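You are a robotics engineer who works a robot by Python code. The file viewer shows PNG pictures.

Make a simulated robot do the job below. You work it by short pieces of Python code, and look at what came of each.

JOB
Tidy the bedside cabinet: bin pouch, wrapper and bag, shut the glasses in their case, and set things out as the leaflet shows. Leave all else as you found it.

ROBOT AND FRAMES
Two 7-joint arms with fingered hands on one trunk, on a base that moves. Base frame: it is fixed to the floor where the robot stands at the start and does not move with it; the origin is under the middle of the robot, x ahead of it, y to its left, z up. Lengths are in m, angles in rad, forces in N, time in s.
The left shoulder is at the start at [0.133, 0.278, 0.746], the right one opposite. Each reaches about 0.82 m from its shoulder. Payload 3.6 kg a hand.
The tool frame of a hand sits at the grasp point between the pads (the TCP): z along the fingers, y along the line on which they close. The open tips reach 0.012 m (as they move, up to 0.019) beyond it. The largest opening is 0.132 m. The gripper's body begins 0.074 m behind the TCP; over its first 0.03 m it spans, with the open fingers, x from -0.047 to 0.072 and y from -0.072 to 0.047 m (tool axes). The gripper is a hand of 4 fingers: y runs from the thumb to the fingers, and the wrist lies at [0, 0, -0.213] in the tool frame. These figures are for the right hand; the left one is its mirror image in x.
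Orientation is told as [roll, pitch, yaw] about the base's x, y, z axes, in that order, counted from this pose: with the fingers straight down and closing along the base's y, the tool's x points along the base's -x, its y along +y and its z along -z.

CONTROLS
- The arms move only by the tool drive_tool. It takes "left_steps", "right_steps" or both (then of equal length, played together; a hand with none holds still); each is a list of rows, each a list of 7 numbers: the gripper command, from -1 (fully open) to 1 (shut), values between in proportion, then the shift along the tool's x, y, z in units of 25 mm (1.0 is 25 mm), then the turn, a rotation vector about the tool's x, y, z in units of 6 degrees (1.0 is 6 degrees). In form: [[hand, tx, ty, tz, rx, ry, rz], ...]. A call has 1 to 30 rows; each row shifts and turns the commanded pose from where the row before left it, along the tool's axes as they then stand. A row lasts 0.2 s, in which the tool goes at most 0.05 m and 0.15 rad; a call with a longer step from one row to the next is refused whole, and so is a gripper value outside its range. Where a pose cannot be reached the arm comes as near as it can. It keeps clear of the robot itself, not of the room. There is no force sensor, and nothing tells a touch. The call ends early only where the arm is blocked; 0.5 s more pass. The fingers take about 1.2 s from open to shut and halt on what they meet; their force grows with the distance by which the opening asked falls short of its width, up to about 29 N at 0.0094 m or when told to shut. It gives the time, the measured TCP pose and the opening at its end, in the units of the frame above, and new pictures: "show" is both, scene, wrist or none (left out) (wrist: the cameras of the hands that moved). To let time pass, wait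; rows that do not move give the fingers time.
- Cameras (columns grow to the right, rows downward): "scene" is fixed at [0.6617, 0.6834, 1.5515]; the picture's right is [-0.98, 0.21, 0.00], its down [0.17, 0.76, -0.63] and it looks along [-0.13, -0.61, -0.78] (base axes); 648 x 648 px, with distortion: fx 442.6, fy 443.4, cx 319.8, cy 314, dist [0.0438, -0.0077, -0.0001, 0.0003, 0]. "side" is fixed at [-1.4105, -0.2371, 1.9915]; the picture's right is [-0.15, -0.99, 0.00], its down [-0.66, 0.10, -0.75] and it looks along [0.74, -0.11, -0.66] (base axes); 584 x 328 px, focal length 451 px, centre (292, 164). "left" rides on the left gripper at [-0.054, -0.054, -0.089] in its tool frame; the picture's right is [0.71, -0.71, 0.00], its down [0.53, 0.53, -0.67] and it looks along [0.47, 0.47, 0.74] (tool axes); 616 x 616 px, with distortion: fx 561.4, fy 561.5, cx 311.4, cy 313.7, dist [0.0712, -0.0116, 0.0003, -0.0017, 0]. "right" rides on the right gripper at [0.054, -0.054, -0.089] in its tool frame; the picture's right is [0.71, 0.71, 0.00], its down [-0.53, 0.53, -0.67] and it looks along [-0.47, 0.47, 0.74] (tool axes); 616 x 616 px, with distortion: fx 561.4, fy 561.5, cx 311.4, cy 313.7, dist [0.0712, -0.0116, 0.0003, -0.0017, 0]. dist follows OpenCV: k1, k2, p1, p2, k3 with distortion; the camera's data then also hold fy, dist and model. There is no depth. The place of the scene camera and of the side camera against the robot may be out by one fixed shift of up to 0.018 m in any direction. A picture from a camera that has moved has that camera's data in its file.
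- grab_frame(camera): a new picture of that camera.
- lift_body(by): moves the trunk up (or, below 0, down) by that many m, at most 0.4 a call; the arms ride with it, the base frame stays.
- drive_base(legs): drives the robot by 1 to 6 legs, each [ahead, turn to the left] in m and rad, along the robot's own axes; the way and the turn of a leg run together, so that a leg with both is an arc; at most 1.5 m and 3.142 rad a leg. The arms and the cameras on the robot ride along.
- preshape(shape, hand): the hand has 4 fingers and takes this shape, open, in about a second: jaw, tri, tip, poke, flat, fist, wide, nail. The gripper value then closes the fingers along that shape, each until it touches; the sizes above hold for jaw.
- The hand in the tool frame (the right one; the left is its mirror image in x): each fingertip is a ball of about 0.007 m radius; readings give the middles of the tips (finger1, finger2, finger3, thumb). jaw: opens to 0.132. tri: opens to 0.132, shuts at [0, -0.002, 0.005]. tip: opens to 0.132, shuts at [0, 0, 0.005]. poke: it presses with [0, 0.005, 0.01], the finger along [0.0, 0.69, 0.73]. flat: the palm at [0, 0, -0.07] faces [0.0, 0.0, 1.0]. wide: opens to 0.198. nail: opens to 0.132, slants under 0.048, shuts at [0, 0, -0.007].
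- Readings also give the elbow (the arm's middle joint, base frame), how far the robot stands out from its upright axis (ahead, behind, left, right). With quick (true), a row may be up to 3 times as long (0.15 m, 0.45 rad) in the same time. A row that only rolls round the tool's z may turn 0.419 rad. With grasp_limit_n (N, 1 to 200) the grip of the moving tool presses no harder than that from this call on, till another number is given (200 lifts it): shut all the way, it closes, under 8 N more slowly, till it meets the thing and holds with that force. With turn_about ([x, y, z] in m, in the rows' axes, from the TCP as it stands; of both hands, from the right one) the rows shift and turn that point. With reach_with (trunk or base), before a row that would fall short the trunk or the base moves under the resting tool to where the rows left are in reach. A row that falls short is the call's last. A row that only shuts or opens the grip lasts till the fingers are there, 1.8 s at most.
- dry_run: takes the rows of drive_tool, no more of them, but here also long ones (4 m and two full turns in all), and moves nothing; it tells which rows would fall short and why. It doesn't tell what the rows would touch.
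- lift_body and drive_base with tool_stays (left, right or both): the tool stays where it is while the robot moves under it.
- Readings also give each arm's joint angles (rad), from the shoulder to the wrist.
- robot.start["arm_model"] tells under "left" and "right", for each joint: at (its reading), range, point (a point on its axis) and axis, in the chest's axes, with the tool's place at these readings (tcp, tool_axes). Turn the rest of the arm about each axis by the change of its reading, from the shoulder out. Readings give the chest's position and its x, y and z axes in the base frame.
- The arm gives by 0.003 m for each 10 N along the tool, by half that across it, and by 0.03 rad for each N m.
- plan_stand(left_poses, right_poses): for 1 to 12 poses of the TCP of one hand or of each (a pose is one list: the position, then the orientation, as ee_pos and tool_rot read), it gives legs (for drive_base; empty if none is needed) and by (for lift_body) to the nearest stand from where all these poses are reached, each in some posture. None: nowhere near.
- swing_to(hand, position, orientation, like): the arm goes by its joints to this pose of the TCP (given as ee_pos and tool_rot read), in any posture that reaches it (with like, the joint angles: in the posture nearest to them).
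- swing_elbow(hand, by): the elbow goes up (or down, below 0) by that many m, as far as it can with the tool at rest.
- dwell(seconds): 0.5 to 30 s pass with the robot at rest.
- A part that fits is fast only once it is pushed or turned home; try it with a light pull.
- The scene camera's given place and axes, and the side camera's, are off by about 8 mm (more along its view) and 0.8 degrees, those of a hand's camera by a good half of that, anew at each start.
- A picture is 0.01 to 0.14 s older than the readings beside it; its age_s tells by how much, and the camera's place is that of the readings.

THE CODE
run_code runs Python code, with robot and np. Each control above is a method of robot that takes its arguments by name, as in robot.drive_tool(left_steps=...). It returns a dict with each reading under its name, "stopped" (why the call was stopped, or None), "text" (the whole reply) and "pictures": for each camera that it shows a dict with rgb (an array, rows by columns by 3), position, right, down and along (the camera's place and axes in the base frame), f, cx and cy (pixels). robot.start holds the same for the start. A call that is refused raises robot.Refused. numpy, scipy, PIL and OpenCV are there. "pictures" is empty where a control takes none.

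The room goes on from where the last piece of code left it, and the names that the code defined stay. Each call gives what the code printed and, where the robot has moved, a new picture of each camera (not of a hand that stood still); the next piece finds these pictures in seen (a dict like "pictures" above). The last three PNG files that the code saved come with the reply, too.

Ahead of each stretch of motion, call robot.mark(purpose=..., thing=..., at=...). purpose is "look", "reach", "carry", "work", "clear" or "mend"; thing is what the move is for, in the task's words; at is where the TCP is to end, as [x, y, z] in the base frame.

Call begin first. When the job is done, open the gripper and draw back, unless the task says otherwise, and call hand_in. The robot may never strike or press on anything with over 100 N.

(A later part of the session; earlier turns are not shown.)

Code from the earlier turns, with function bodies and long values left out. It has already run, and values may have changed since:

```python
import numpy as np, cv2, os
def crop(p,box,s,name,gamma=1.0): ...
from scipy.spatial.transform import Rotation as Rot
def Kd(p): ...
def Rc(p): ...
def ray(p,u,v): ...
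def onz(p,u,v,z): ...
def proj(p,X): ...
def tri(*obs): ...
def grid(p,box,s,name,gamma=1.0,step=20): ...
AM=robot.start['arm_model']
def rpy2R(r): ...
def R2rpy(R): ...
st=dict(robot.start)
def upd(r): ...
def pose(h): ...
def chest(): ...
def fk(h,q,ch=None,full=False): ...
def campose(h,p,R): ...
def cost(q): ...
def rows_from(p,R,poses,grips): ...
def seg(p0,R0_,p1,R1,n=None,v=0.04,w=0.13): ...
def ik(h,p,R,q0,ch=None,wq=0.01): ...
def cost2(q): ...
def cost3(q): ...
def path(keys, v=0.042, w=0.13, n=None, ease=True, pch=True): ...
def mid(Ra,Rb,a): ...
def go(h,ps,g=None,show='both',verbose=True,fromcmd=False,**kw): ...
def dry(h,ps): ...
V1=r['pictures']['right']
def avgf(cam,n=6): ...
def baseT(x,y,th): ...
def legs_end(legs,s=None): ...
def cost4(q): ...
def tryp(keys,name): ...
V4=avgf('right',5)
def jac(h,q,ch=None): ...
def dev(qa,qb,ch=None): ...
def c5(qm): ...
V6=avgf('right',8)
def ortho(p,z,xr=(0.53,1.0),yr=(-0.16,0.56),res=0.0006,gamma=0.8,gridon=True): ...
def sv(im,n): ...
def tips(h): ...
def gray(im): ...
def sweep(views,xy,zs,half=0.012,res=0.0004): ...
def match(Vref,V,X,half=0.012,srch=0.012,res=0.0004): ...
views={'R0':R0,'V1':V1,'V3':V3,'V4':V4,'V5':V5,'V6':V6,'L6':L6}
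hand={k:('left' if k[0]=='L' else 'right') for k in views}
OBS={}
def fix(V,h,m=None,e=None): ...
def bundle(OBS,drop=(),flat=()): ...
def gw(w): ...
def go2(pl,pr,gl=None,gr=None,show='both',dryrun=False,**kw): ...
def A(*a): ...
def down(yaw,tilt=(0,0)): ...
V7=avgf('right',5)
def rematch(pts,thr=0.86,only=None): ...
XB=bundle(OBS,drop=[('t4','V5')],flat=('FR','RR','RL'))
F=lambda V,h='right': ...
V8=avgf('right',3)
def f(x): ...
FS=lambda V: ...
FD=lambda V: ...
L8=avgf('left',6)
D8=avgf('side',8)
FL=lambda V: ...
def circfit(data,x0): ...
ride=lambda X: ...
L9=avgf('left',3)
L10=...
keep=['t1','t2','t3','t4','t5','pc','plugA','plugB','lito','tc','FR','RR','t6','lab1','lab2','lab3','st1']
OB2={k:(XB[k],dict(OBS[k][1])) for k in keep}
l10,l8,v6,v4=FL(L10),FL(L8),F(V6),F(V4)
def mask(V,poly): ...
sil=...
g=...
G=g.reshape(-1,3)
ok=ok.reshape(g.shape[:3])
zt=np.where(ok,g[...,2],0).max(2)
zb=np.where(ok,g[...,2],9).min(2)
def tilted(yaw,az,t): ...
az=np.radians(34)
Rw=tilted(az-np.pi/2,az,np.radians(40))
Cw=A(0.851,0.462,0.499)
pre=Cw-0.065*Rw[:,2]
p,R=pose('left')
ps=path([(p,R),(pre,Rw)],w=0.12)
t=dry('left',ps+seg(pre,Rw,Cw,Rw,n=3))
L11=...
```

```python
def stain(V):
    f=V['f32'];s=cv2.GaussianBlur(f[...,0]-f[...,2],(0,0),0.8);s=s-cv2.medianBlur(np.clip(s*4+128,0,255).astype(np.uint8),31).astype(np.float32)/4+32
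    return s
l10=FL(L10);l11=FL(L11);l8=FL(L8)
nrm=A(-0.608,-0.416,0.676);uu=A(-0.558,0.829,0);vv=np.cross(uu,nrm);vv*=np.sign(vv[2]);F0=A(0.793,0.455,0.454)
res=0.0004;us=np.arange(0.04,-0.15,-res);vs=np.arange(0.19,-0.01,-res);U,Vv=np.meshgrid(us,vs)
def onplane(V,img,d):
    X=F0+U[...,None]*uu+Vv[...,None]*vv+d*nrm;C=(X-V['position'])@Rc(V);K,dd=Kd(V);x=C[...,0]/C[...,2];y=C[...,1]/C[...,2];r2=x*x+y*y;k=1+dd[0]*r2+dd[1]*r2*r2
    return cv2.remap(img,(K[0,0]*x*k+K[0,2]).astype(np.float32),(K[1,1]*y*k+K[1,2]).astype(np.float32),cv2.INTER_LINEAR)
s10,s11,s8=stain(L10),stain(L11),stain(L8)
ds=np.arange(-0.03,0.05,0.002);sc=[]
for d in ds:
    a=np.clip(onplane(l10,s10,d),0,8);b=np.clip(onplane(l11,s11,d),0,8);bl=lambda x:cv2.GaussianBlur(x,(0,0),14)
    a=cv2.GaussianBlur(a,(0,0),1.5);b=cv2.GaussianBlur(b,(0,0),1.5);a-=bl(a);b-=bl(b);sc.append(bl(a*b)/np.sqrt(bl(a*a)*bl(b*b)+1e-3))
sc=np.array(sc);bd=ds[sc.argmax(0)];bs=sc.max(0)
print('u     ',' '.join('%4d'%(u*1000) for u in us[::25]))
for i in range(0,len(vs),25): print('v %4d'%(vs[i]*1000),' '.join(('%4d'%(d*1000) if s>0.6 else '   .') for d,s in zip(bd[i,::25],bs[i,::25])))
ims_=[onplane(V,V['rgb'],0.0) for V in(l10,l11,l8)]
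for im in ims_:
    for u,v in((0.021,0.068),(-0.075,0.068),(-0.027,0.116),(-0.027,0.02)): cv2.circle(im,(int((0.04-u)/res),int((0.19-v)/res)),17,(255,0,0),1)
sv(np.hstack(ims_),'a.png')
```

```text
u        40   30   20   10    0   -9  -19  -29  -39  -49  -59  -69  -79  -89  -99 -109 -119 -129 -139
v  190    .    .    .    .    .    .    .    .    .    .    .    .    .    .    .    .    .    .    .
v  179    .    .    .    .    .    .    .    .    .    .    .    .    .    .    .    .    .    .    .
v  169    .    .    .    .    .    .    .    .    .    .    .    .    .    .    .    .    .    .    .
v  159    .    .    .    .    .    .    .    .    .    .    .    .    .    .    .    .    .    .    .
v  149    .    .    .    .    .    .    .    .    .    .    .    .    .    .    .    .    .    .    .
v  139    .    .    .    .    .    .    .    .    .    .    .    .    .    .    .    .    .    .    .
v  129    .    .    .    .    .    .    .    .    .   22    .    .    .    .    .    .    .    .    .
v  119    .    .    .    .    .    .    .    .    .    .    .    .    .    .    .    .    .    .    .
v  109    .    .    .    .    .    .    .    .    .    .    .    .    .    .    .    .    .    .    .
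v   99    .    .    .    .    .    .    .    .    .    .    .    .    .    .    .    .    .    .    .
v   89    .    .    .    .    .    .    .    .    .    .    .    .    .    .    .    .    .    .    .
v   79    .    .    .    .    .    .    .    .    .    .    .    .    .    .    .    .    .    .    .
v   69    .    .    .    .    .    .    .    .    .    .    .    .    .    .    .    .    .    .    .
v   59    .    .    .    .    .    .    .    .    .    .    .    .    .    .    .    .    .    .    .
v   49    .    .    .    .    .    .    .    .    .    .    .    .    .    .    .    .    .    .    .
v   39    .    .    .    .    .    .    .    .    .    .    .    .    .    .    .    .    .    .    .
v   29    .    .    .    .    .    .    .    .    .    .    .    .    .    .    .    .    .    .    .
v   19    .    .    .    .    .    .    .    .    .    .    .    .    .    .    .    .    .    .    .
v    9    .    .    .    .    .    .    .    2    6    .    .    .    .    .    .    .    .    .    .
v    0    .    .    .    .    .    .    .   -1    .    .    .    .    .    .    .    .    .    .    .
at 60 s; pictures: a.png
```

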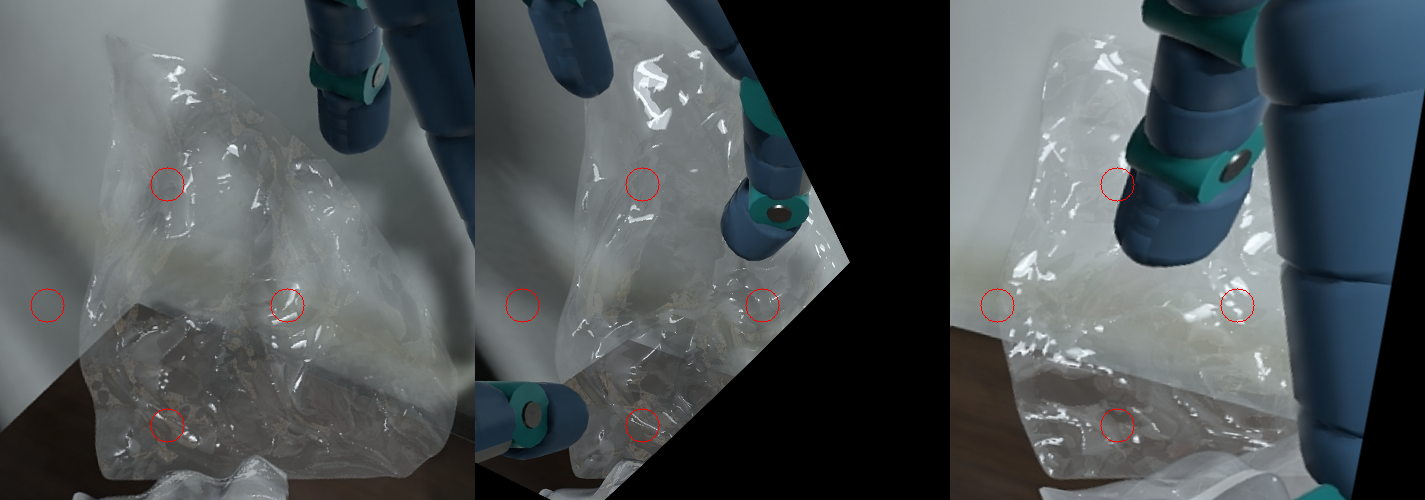

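```python
Cw=A(0.851,0.468,0.4945);p,R=pose('left')
ps=[(p+(Cw-p)*a,Rw) for a in(0.3,0.6,0.85,1.0)]
print(dry('left',ps))
r=go('left',ps,g=gw(0.082),show='wrist');print(tips('left'));L12=r['pictures']['left'];sv(L12['rgb'],'a.png')
if not r['stopped'] and np.linalg.norm(pose('left')[0]-Cw)<0.006:
    r=go('left',[(Cw,Rw)],g=1,fromcmd=True,show='wrist');print(r['left_fingertips'])
```

```text
every row is in reach
left t 61.7 stopped None pos [0.8505 0.4687 0.495 ] err [-0.0005  0.0007  0.0005] rot err [ 0.     0.001 -0.002] w 0.0815 q [1.012, 2.19, -1.335, 2.286, -2.491, 0.913, -0.953]
[[0.8797 0.4319 0.4916]
 [0.884  0.4912 0.5219]
 [0.8265 0.5102 0.4918]
 [0.823  0.4507 0.4609]]
left t 62.5 stopped None pos [0.8506 0.4687 0.4953] err [-0.0004  0.0007  0.0008] rot err [0.002 0.003 0.   ] w 0.067 q [1.012, 2.19, -1.335, 2.286, -2.491, 0.915, -0.953]
[[-0.0407, 0.0007, 0.0044], [-0.0002, 0.0404, 0.0051], [0.0421, 0.0, 0.0051], [-0.0007, -0.0402, 0.005]]
at 63 s; pictures: scene, left, side, a.png
```

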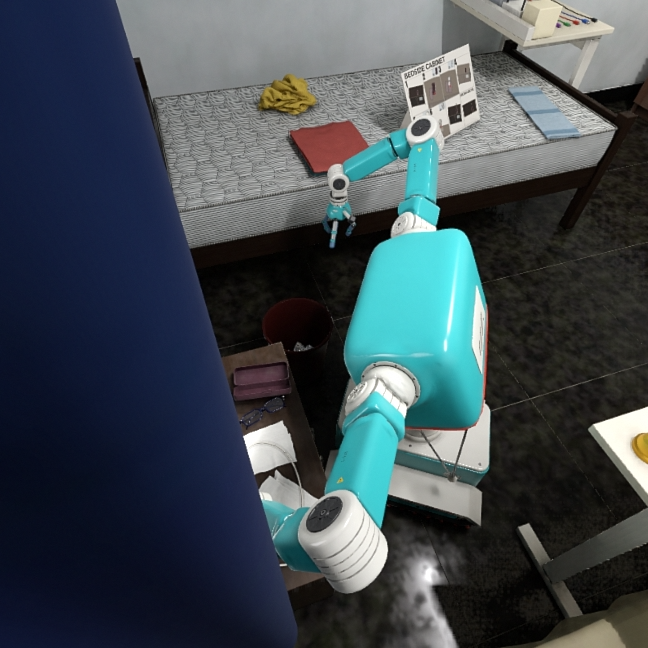

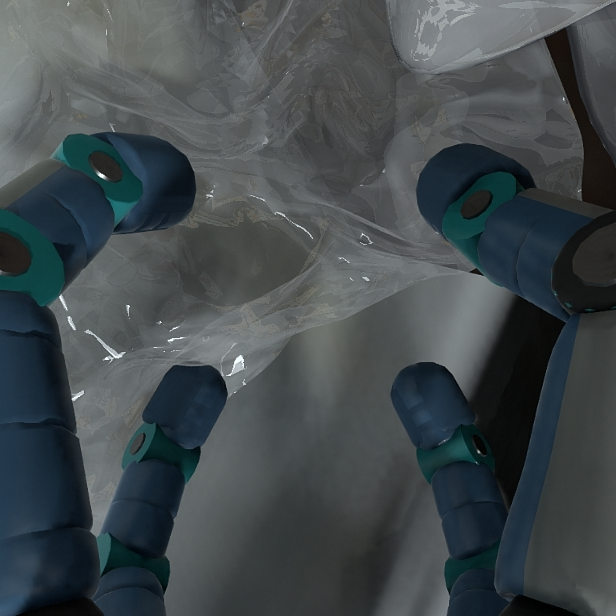

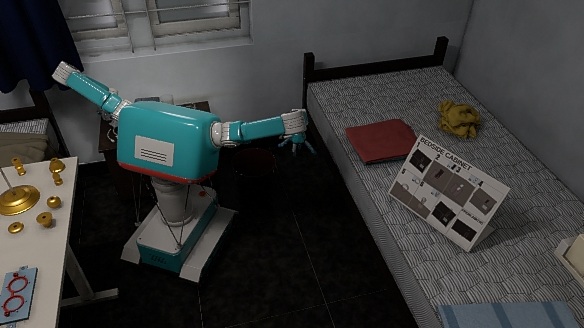

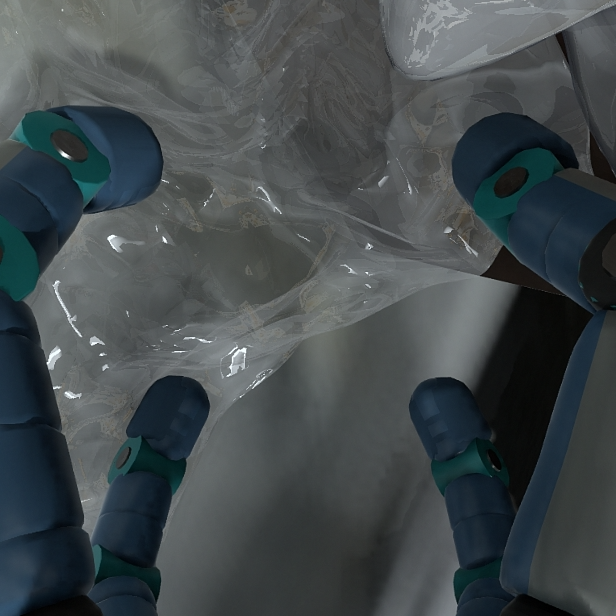

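```python
print(r['text'])
r=go('left',[(Cw,Rw)]*6,g=1,fromcmd=True,show='wrist');print(r['left_fingertips'])
```

```text
time_s: 62.5
left_ee_pos: [0.8506, 0.4687, 0.4953]
left_tool_rot: [0.697, 0.003, -0.977]
left_grip_width: 0.067
left_shape: jaw
left_fingertips: [[-0.0407, 0.0007, 0.0044], [-0.0002, 0.0404, 0.0051], [0.0421, 0.0, 0.0051], [-0.0007, -0.0402, 0.005]]
left_joint angles: [1.012, 2.19, -1.335, 2.286, -2.491, 0.915, -0.953]
left_elbow: [0.5967, 0.5227, 0.8792]
right_ee_pos: [0.3394, -0.5474, 0.4993]
right_tool_rot: [-0.051, 0.008, -2.053]
right_grip_width: 0.0519
right_shape: tip
right_fingertips: [[0.0929, 0.0, -0.0065], [0.0008, 0.0317, 0.0053], [-0.0962, 0.0002, -0.0098], [0.0, -0.0315, 0.0053]]
right_joint angles: [1.11, 2.08, -1.101, 2.065, 1.831, -1.065, 0.328]
right_elbow: [0.1046, -0.4905, 0.8565]
left joints allow a turn about the tool's z of: [2.793, -4.189]
trunk travel left (down, up): [-0.021, 0.655]
robot x, y, heading: [0.2222, 0.0878, -0.474]
stands out: [0.457, 0.261, 0.667, 0.638]
chest position: [0.3063, 0.0456, 0.7435]
chest axes: [[0.7998, -0.4092, -0.4392], [0.4555, 0.8902, 0.0], [0.391, -0.2001, 0.8984]]
left t 66.7 stopped None pos [0.8506 0.4687 0.4953] err [-0.0004  0.0007  0.0008] rot err [0.002 0.003 0.   ] w 0.0001 q [1.012, 2.19, -1.335, 2.286, -2.491, 0.915, -0.953]
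[[-0.006, -0.0002, 0.0067], [0.0007, 0.0067, 0.0101], [0.007, 0.0, 0.0089], [0.0, 0.0031, 0.0044]]
at 67 s; pictures: scene, left, side
```

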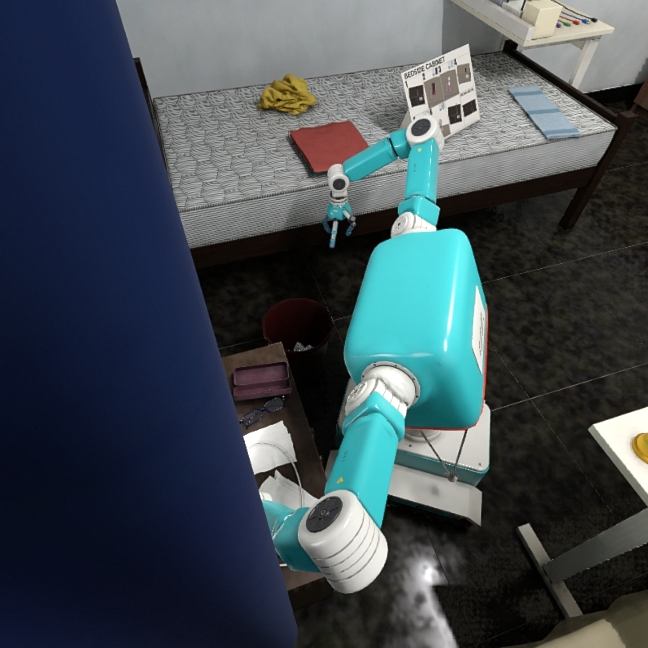

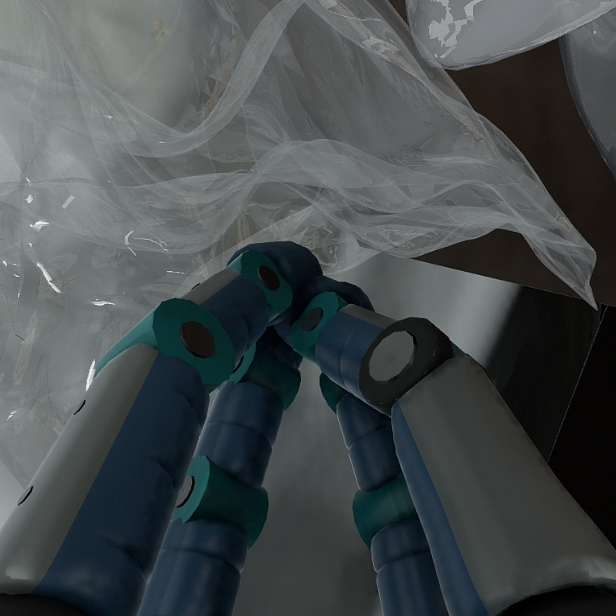

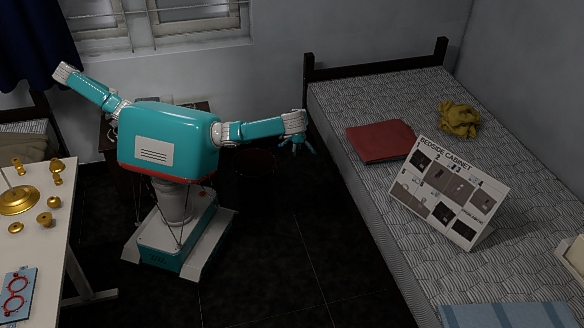

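```python
L13=r['pictures']['left']
robot.mark(purpose='carry',thing='wrapper',at=[0.534,-0.328,0.33])
ps=[(Cw-Rw[:,2]*a+A(0,0,a*0.4),Rw) for a in(0.008,0.018,0.028)]
r=go('left',ps,g=1,fromcmd=True,show='wrist');print(r['left_fingertips']);L14=avgf('left',3)
```

```text
left t 68.0 stopped None pos [0.8351 0.4582 0.5282] err [-0.001   0.0003  0.0011] rot err [0.002 0.003 0.   ] w 0.0001 q [1.065, 2.286, -1.309, 2.377, -2.4, 0.942, -1.011]
[[-0.006, -0.0002, 0.0067], [0.0007, 0.0067, 0.0101], [0.007, 0.0, 0.0089], [0.0, 0.0031, 0.0044]]
at 68 s; pictures: scene, left, side
```

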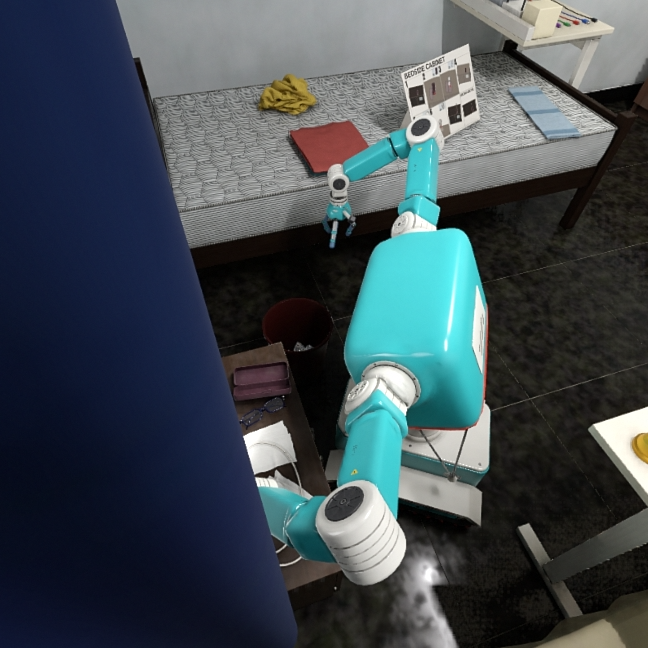

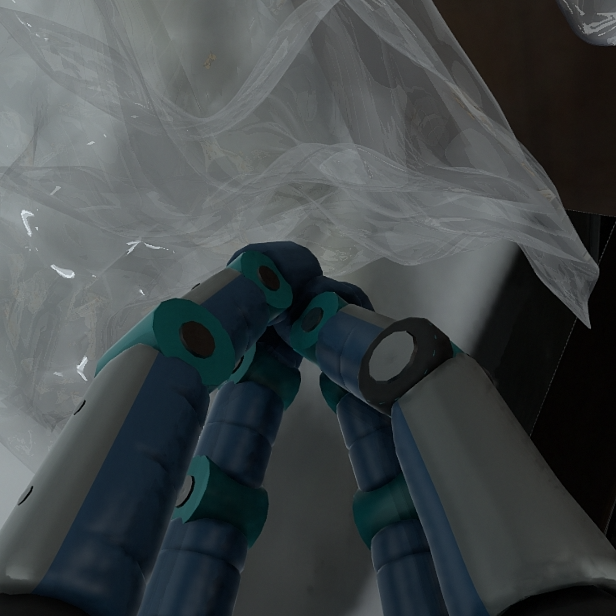

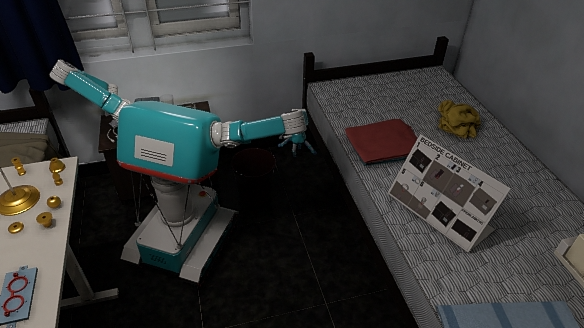

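```python
p,R=pose('left')
K1=(A(0.815,0.435,0.60),tilted(-1.0,az,0.35));K2=(A(0.775,0.37,0.675),tilted(-1.05,az,0.05))
lift=path([(p,R),K1,K2],v=0.035);print(len(lift),dry('left',lift))
for yaw,tl,a2 in((-1.6,0.45,-1.6),(-1.6,0.3,-1.9),(-1.3,0.45,-1.9),(-1.6,0.6,-1.6)):
    Rb=tilted(yaw,a2,tl)
    ks=[(p,R),K1,K2,(A(0.73,0.12,0.68),tilted(-1.3,-1.5,0.1)),(A(0.64,-0.14,0.61),tilted((yaw-1.3)/2,a2,tl*0.8)),(A(0.55,-0.28,0.48),Rb),(A(0.534,-0.29,0.36),Rb),(A(0.534,-0.29,0.30),Rb)]
    ps=path(ks,v=0.045);print(yaw,tl,a2,len(ps),dry('left',ps))
```

```text
7 every row is in reach
-1.6 0.45 -1.6 28 every row is in reach
-1.6 0.3 -1.9 28 left hand would fall short: row 28 (row 28: the arm would meet the robot's body; short by 0.021 m and 0.0 rad; no clear posture reaches the last pose from here; it does with the base 0.1 m ahead and 0.0 to the left; it does with the tool turned by [-0.192, -0.175, 0.07] rad about the base axes; with reach_with the robot looks for a place from which the rows are in reach)
-1.3 0.45 -1.9 28 every row is in reach
-1.6 0.6 -1.6 28 every row is in reach
at 71 s; pictures: scene, side
```

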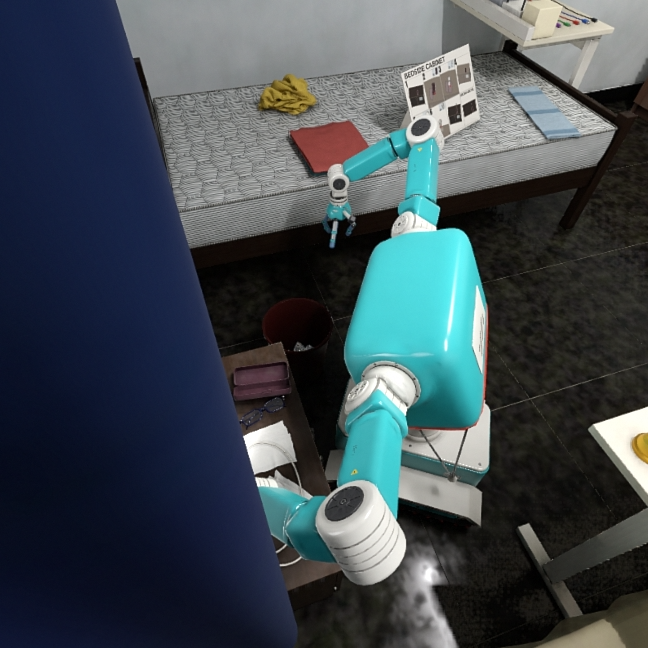

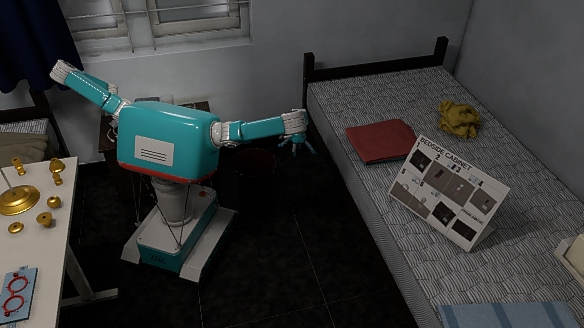

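```python
yaw,tl,a2=-1.5,0.45,-1.75;Rb=tilted(yaw,a2,tl)
ks=[(p,R),K1,K2,(A(0.715,0.12,0.685),tilted(-1.25,-1.5,0.1)),(A(0.63,-0.14,0.62),tilted(-1.4,a2,tl*0.8)),(A(0.545,-0.275,0.47),Rb)]
ps=path(ks,v=0.04);t=dry('left',ps);print(len(ps),t)
robot.mark(purpose='carry',thing='wrapper',at=[0.534,-0.29,0.35])
if 'short' not in t:
    r=go('left',ps,g=1);print(r['left_elbow'])
    S9=avgf('scene',3);D9=avgf('side',4);crop(S9,(220,250,380,420),6,'a.png',0.6);crop(D9,(190,100,310,210),8,'b.png',0.5)
```

```text
26 every row is in reach
left t 78.3 stopped None pos [ 0.5471 -0.2767  0.4722] err [ 0.0021 -0.0017  0.0022] rot err [-0.003 -0.003  0.002] w 0.0001 q [1.759, 0.209, -1.265, 1.545, -2.054, 1.199, -0.887]
[0.6997, 0.0723, 0.663]
at 79 s; pictures: scene, left, side, a.png, b.png
```

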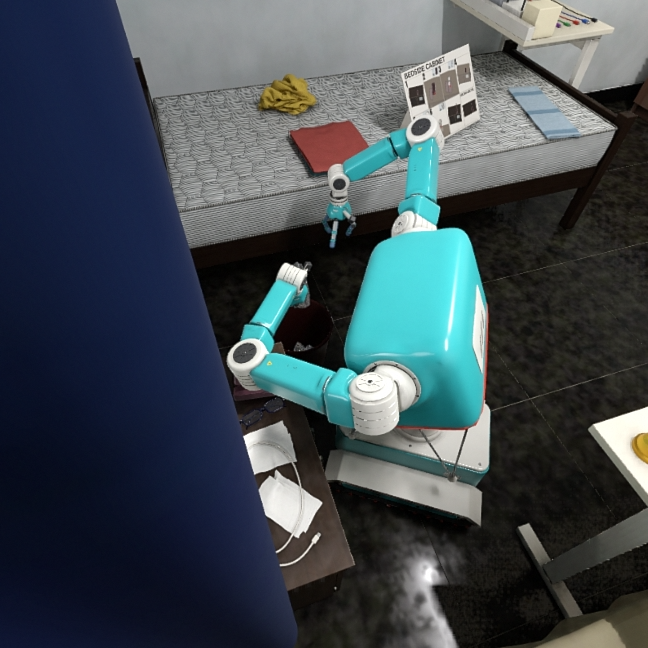

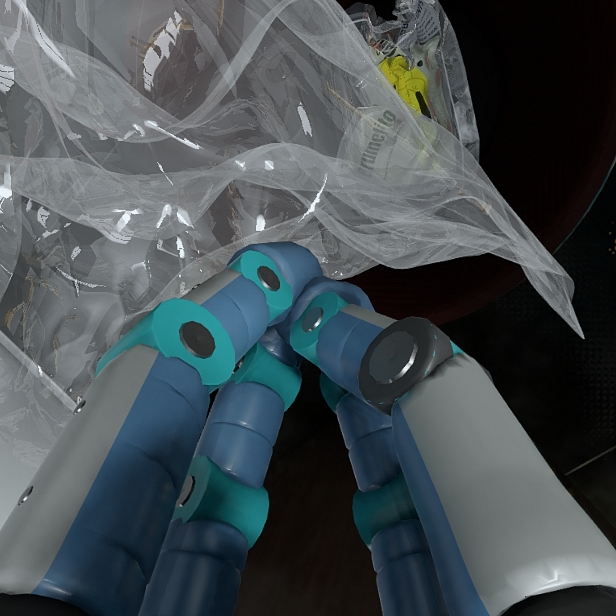

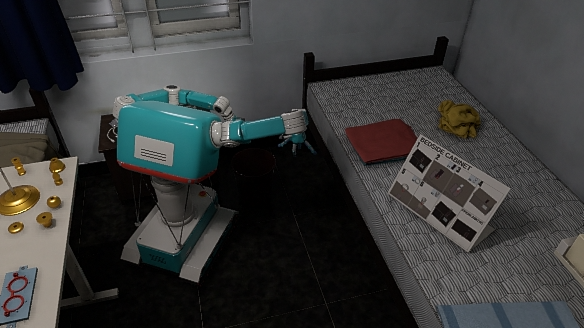

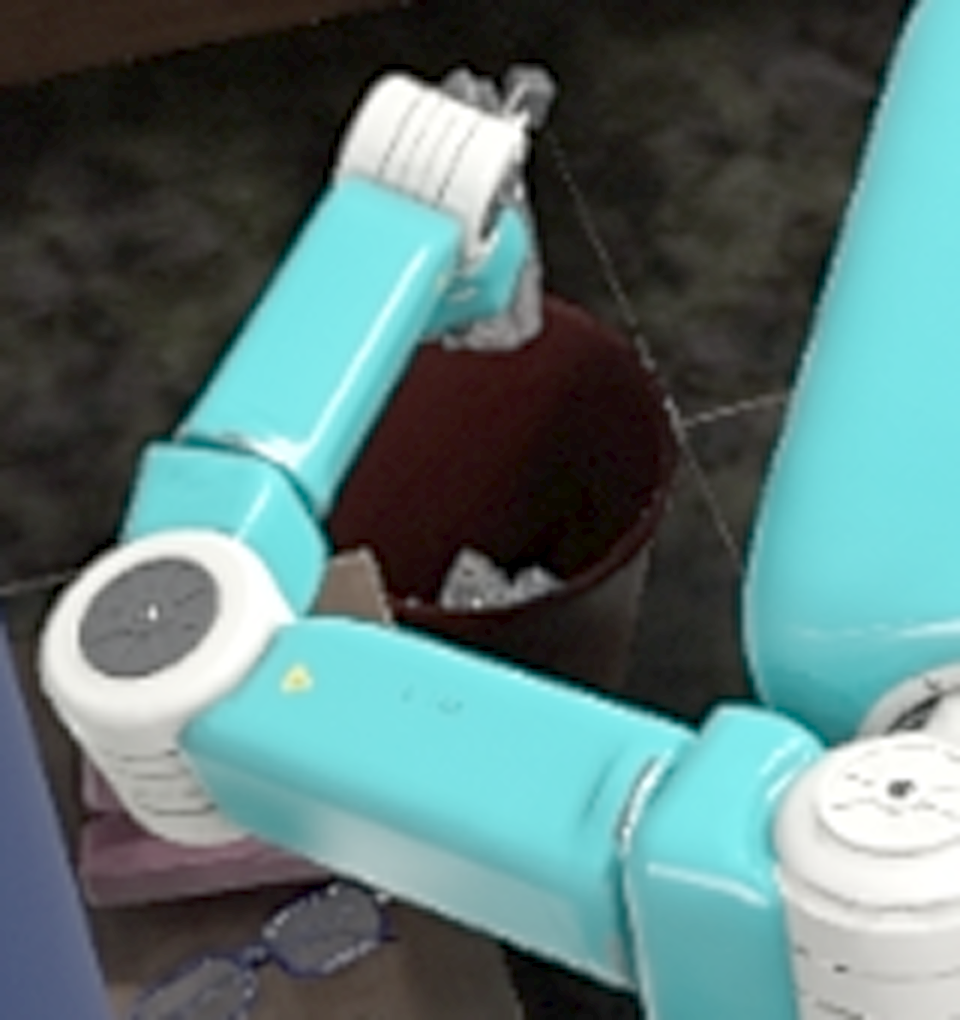

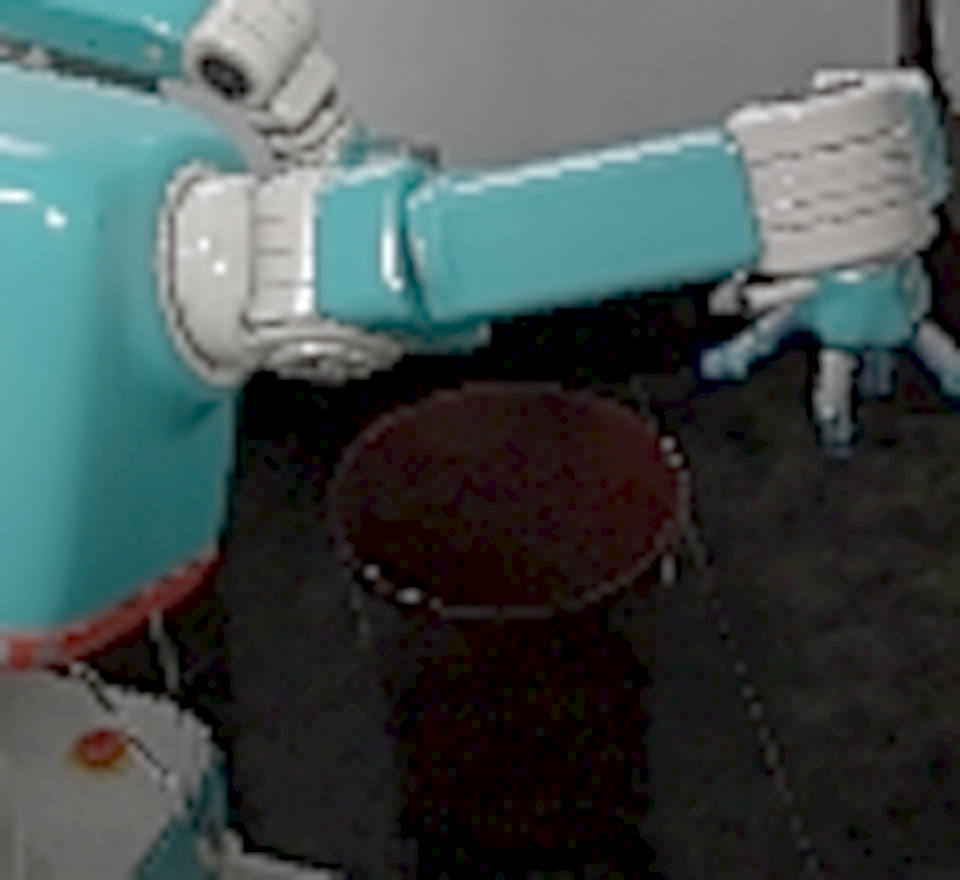

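```python
print('lid corner',tri((F(V7),221,435),(F(V4),352,328),(F(V1),497,282)))
print('lid front',tri((F(V4),411,213),(F(V6),133,8)))
print('sheet',[onz(FS(S9),u,v,z) for u,v,z in((297,263,0.5),(302,307,0.42),(309,303,0.42))])
q=np.array(st['left_joint angles']);print(fk('left',q,full=True)[2])
def jaxis(h,q,i):
    m=AM[h];R=np.eye(3)
    for k in range(i):
        a=np.array(m['axis'][k]);R=R@Rot.from_rotvec(a/np.linalg.norm(a)*(q[k]-m['at'][k])).as_matrix()
    return chest()[1]@R@np.array(m['axis'][i])
print('elbow axis',jaxis('left',q,3))
p,R=pose('left')
for z,tl in((0.40,0.42),(0.36,0.40),(0.33,0.38)):
    Rb2=tilted(-1.5,-1.8,tl);T=A(0.538,-0.29,z);q2,e=ik('left',T,Rb2,q);print(z,q2,fk('left',q2,full=True)[2][[3,5]],dry('left',seg(p,R,T,Rb2)))
```

```text
lid corner (array([0.758 , 0.0508, 0.5021]), [0.0011316826241424623, 0.0016679536846232923, 0.0011323402573649168])
lid front (array([0.6177, 0.0646, 0.4924]), [0.0020442874842491274, 0.0020442874842489])
sheet [array([ 0.5128, -0.408 ,  0.5   ]), array([ 0.5205, -0.2816,  0.42  ]), array([ 0.4945, -0.2943,  0.42  ])]
[[ 0.419   0.2282  0.7393]
 [ 0.4715  0.2699  0.7513]
 [ 0.5443  0.2177  0.7244]
 [ 0.6977  0.072   0.6629]
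 [ 0.6702 -0.0206  0.6582]
 [ 0.5625 -0.184   0.6663]
 [ 0.5585 -0.2077  0.6168]]
elbow axis [-0.2635  0.1261 -0.9564]
0.4 [ 1.6715  0.0963 -1.3442  1.3311 -2.0852  1.0888 -0.9768] [[ 0.6686  0.0598  0.628 ]
 [ 0.5577 -0.2054  0.5943]] every row is in reach
0.36 [ 1.6218  0.0499 -1.3858  1.2255 -2.1036  1.0335 -1.0233] [[ 0.6544  0.0578  0.6107]
 [ 0.5568 -0.2092  0.556 ]] every row is in reach
0.33 [ 1.5857  0.0046 -1.4119  1.1237 -2.1069  0.994  -1.0712] [[ 0.6406  0.0545  0.5986]
 [ 0.5559 -0.2131  0.5277]] every row is in reach
at 81 s; pictures: scene, side
```

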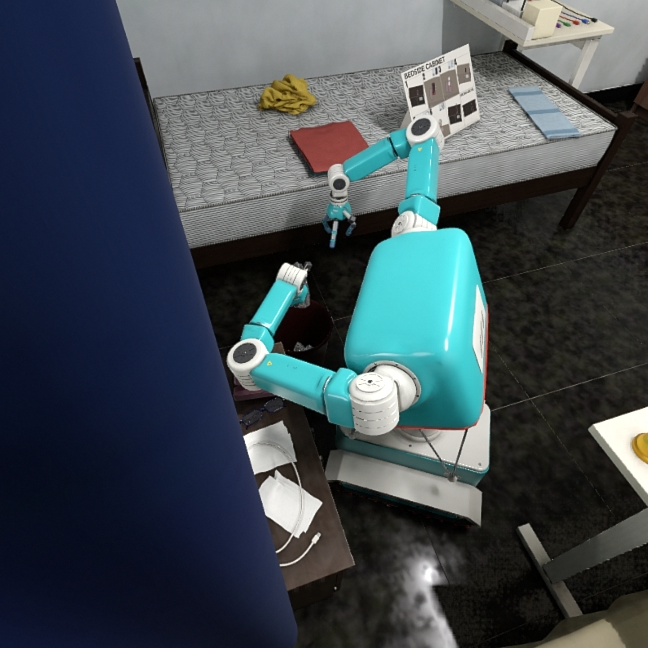

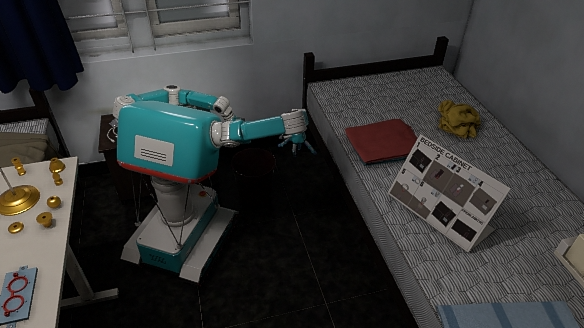

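```python
Rb2=tilted(-1.5,-1.8,0.38);T=A(0.545,-0.277,0.36)
ps=path([(p,R),(T,Rb2)],v=0.03);t=dry('left',ps);print(t)
if 'short' not in t:
    r=go('left',ps,g=1);print(r['left_elbow'],jaxis('left',st['left_joint angles'],3))
    S9=avgf('scene',2);D9=avgf('side',4);crop(S9,(220,250,380,420),6,'a.png',0.6);crop(D9,(190,100,310,210),8,'b.png',0.5)
```

```text
every row is in reach
left t 84.7 stopped None pos [ 0.5455 -0.2768  0.3577] err [ 0.0005  0.0002 -0.0023] rot err [ 0.001  0.002 -0.   ] w 0.0001 q [1.627, 0.093, -1.395, 1.288, -2.096, 1.059, -1.0]
[0.6659, 0.0664, 0.612] [-0.309   0.3018 -0.9019]
at 85 s; pictures: scene, left, side, a.png, b.png
```

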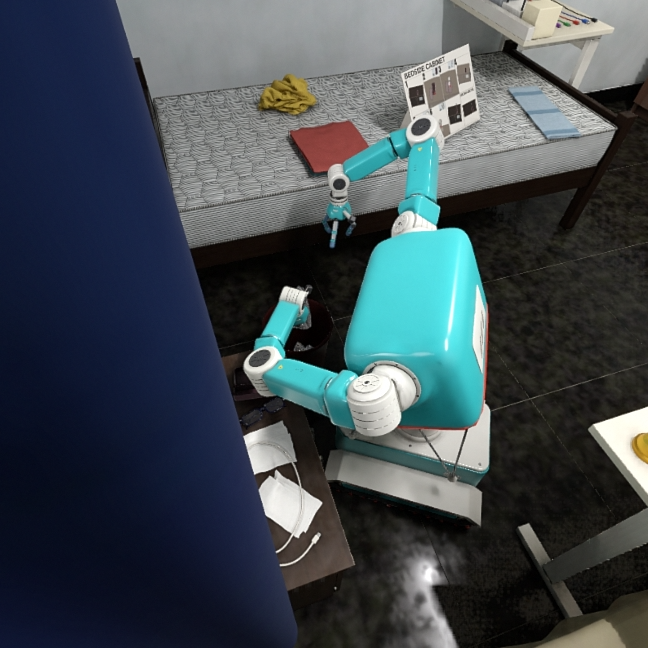

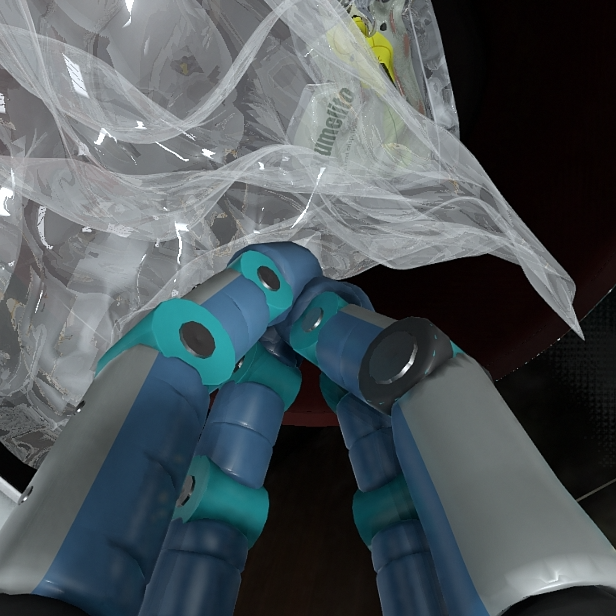

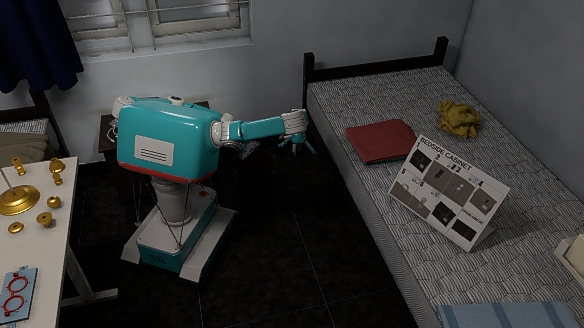

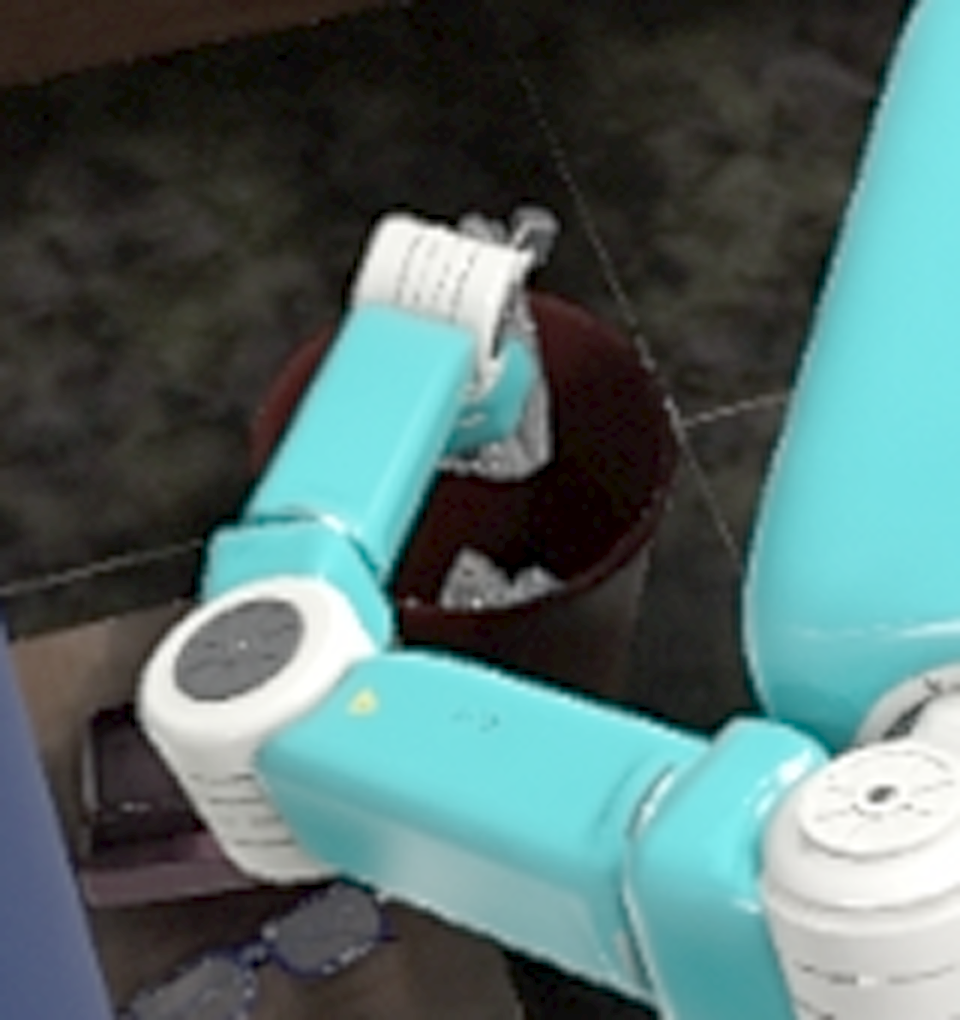

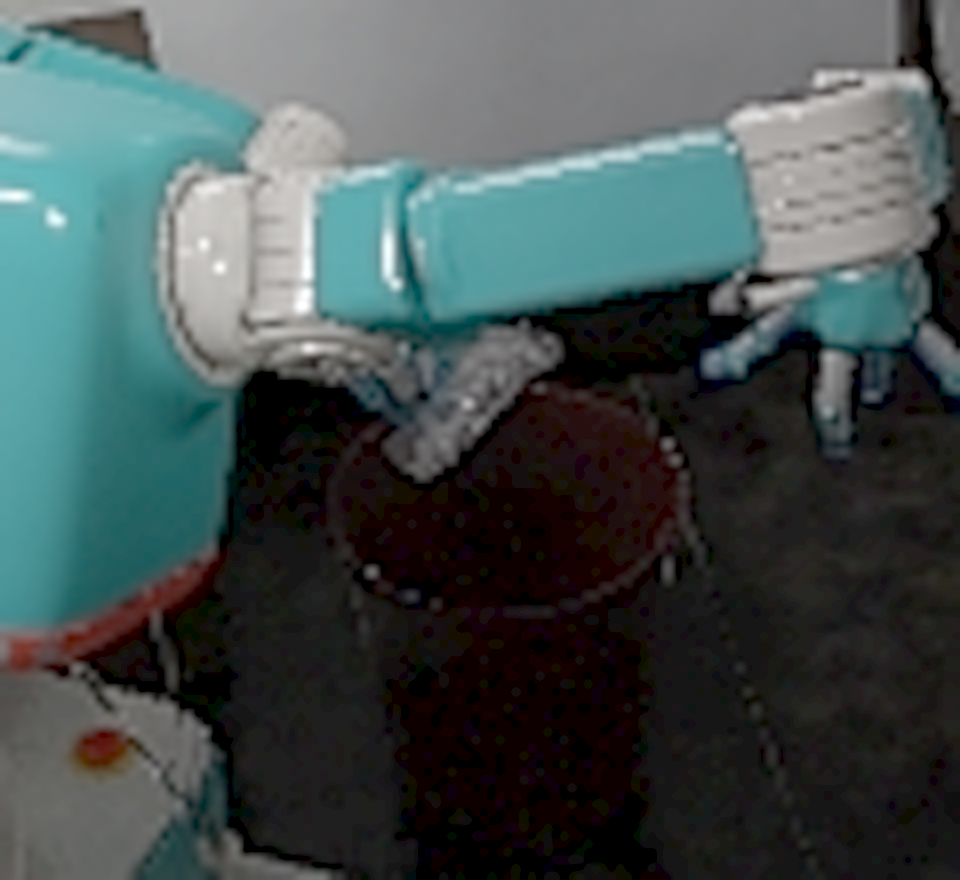

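```python
p,R=pose('left');T=p+A(-0.002,-0.022,-0.004)
ps=[(p+(T-p)*0.6,R),(T,R),(T,R),(T,R),(T,R)];t=dry('left',ps);print(t)
if 'short' not in t:
    r=go('left',ps,g=[1,1,gw(0.04),gw(0.075),gw(0.09)]);print(r['left_elbow'])
```

```text
every row is in reach
left t 90.3 stopped None pos [ 0.5407 -0.2988  0.3568] err [-0.0028  0.      0.0031] rot err [0. 0. 0.] w 0.0894 q [1.641, 0.014, -1.386, 1.145, -2.065, 1.033, -1.066]
[0.6475, 0.0478, 0.6138]
at 90 s; pictures: scene, left, side
```

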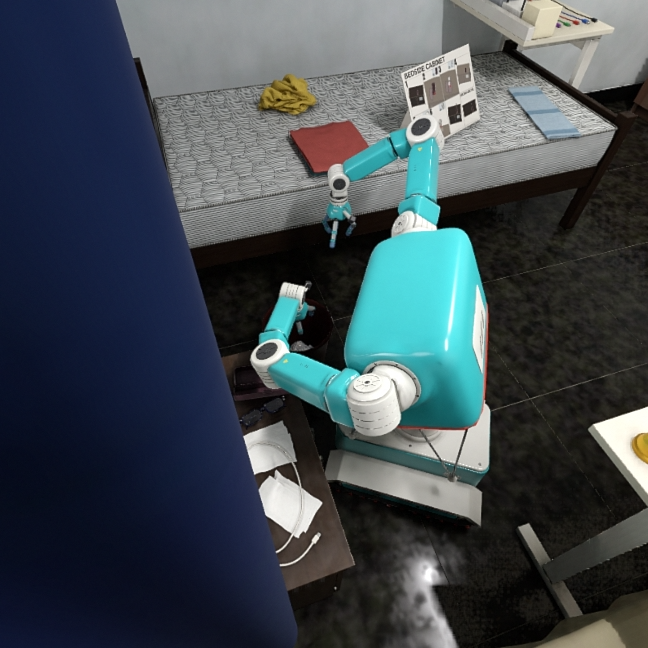

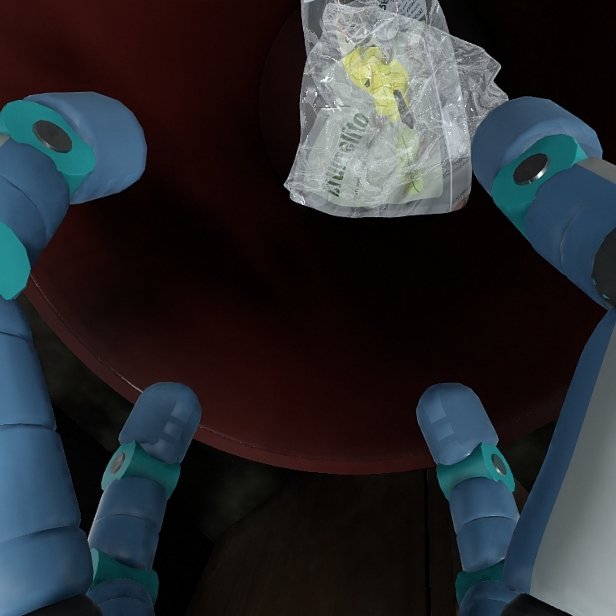

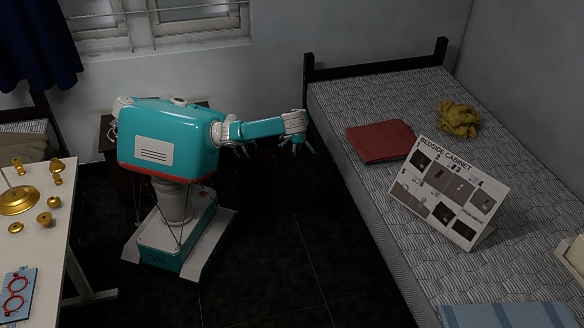

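```python
p,R=pose('left')
Rs=down(-0.95)
ks=[(p,R),(A(0.555,-0.27,0.49),tilted(-1.5,-1.75,0.42)),(A(0.63,-0.13,0.60),tilted(-1.4,-1.75,0.33)),(A(0.70,0.04,0.635),tilted(-1.3,-1.9,0.2)),(A(0.755,0.25,0.635),tilted(-1.1,-1.9,0.05)),(A(0.78,0.385,0.575),Rs)]
ps=path(ks,v=0.045);t=dry('left',ps);print(len(ps),t)
i0=int(np.argmin([abs(a[0][1]-0.04) for a in ps]));print(i0,proj(campose('left',*ps[i0]),[[0.69,0.09,0.46],[0.70,-0.02,0.46],[0.847,0.023,0.47],[0.824,0.124,0.5]]).round())
robot.mark(purpose='reach',thing='bag',at=[0.785,0.398,0.473])
if 'short' not in t:
    r=go('left',ps[:i0+1],g=-1,show='wrist');L15=r['pictures']['left'];sv(L15['rgb'],'a.png')
    if not r['stopped']:
        r=go('left',ps[i0+1:],g=-1,show='none',fromcmd=True);print(r['left_elbow']);L16=avgf('left',4)
```

```text
21 every row is in reach
11 [[396. 216.]
 [267.  11.]
 [ 69. 251.]
 [205. 406.]]
left t 93.3 stopped None pos [0.7006 0.0329 0.6359] err [0.0031 0.0005 0.001 ] rot err [0.    0.007 0.002] w 0.1315 q [1.721, 1.197, -0.801, 2.187, -1.342, 1.639, -0.979]
left t 95.4 stopped None pos [0.7822 0.3855 0.5748] err [ 0.0022  0.0005 -0.0002] rot err [0.003 0.003 0.003] w 0.1315 q [1.281, 2.318, -1.155, 2.154, -1.173, 1.136, -1.85]
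[0.556, 0.5289, 0.8975]
at 95 s; pictures: scene, left, side, a.png
```

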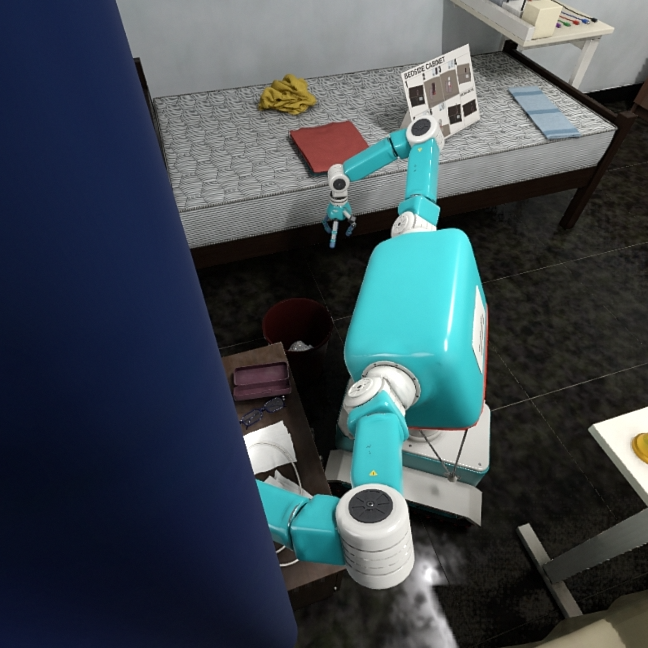

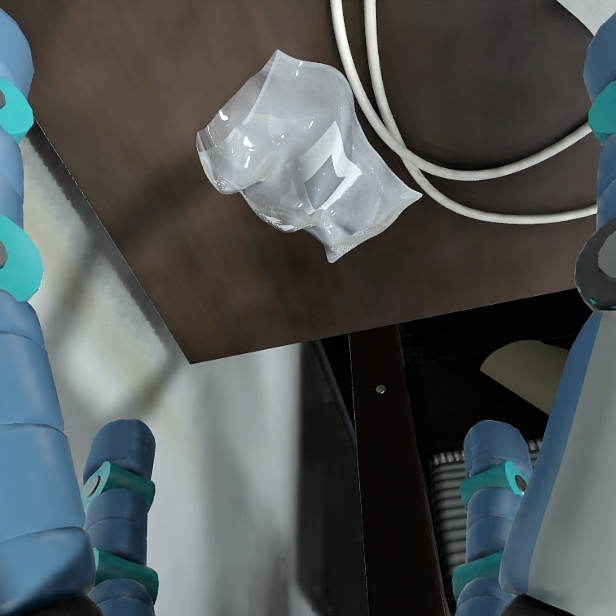

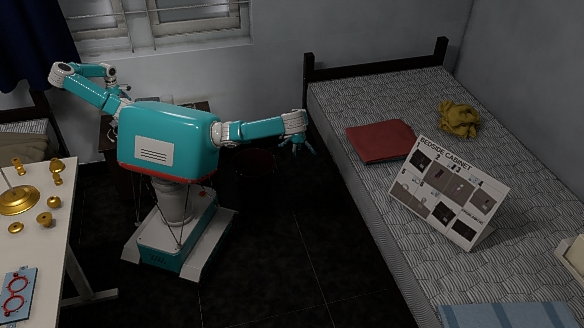

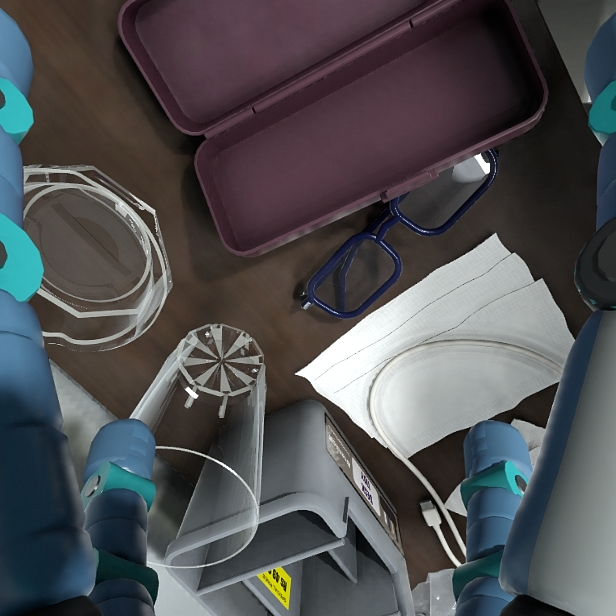

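```python
l16=FL(L16)
pts=dict(A=[0.7925,0.3602,0.4573],B=[0.8182,0.381,0.4855],B2=[0.8166,0.3903,0.4947],h2=[0.7974,0.4126,0.4889],C=[0.742,0.4259,0.4547],wc=[0.7824,0.4567,0.4552],la=[0.7752,0.3779,0.4791],lb=[0.783,0.4151,0.4764],RL=[0.8721,0.518,0.45])
print({k:proj(l16,v)[0].round(1).tolist() for k,v in pts.items()})
print('A',onz(l16,278,50,0.457),'C',onz(l16,422,195,0.455),'wc',onz(l16,331,262,0.455),'la',onz(l16,336,120,0.479),'wl',onz(l16,361,174,0.47),'B',onz(l16,197,132,0.4855))
sv(ortho(l16,0.472,(0.72,0.86),(0.33,0.48),0.0002,1.0),'a.png')
```

```text
{'A': [267.7, 33.3], 'B': [202.0, 138.5], 'B2': [211.0, 175.9], 'h2': [280.9, 215.5], 'C': [420.9, 179.9], 'wc': [335.1, 253.6], 'la': [326.1, 101.4], 'lb': [320.3, 198.4], 'RL': [190.4, 358.6]}
A [0.7901 0.366  0.457 ] C [0.7418 0.4329 0.455 ] wc [0.785  0.4613 0.455 ] la [0.7728 0.3847 0.479 ] wl [0.7664 0.4109 0.47  ] B [0.8192 0.3786 0.4855]
at 95 s; pictures: a.png
```

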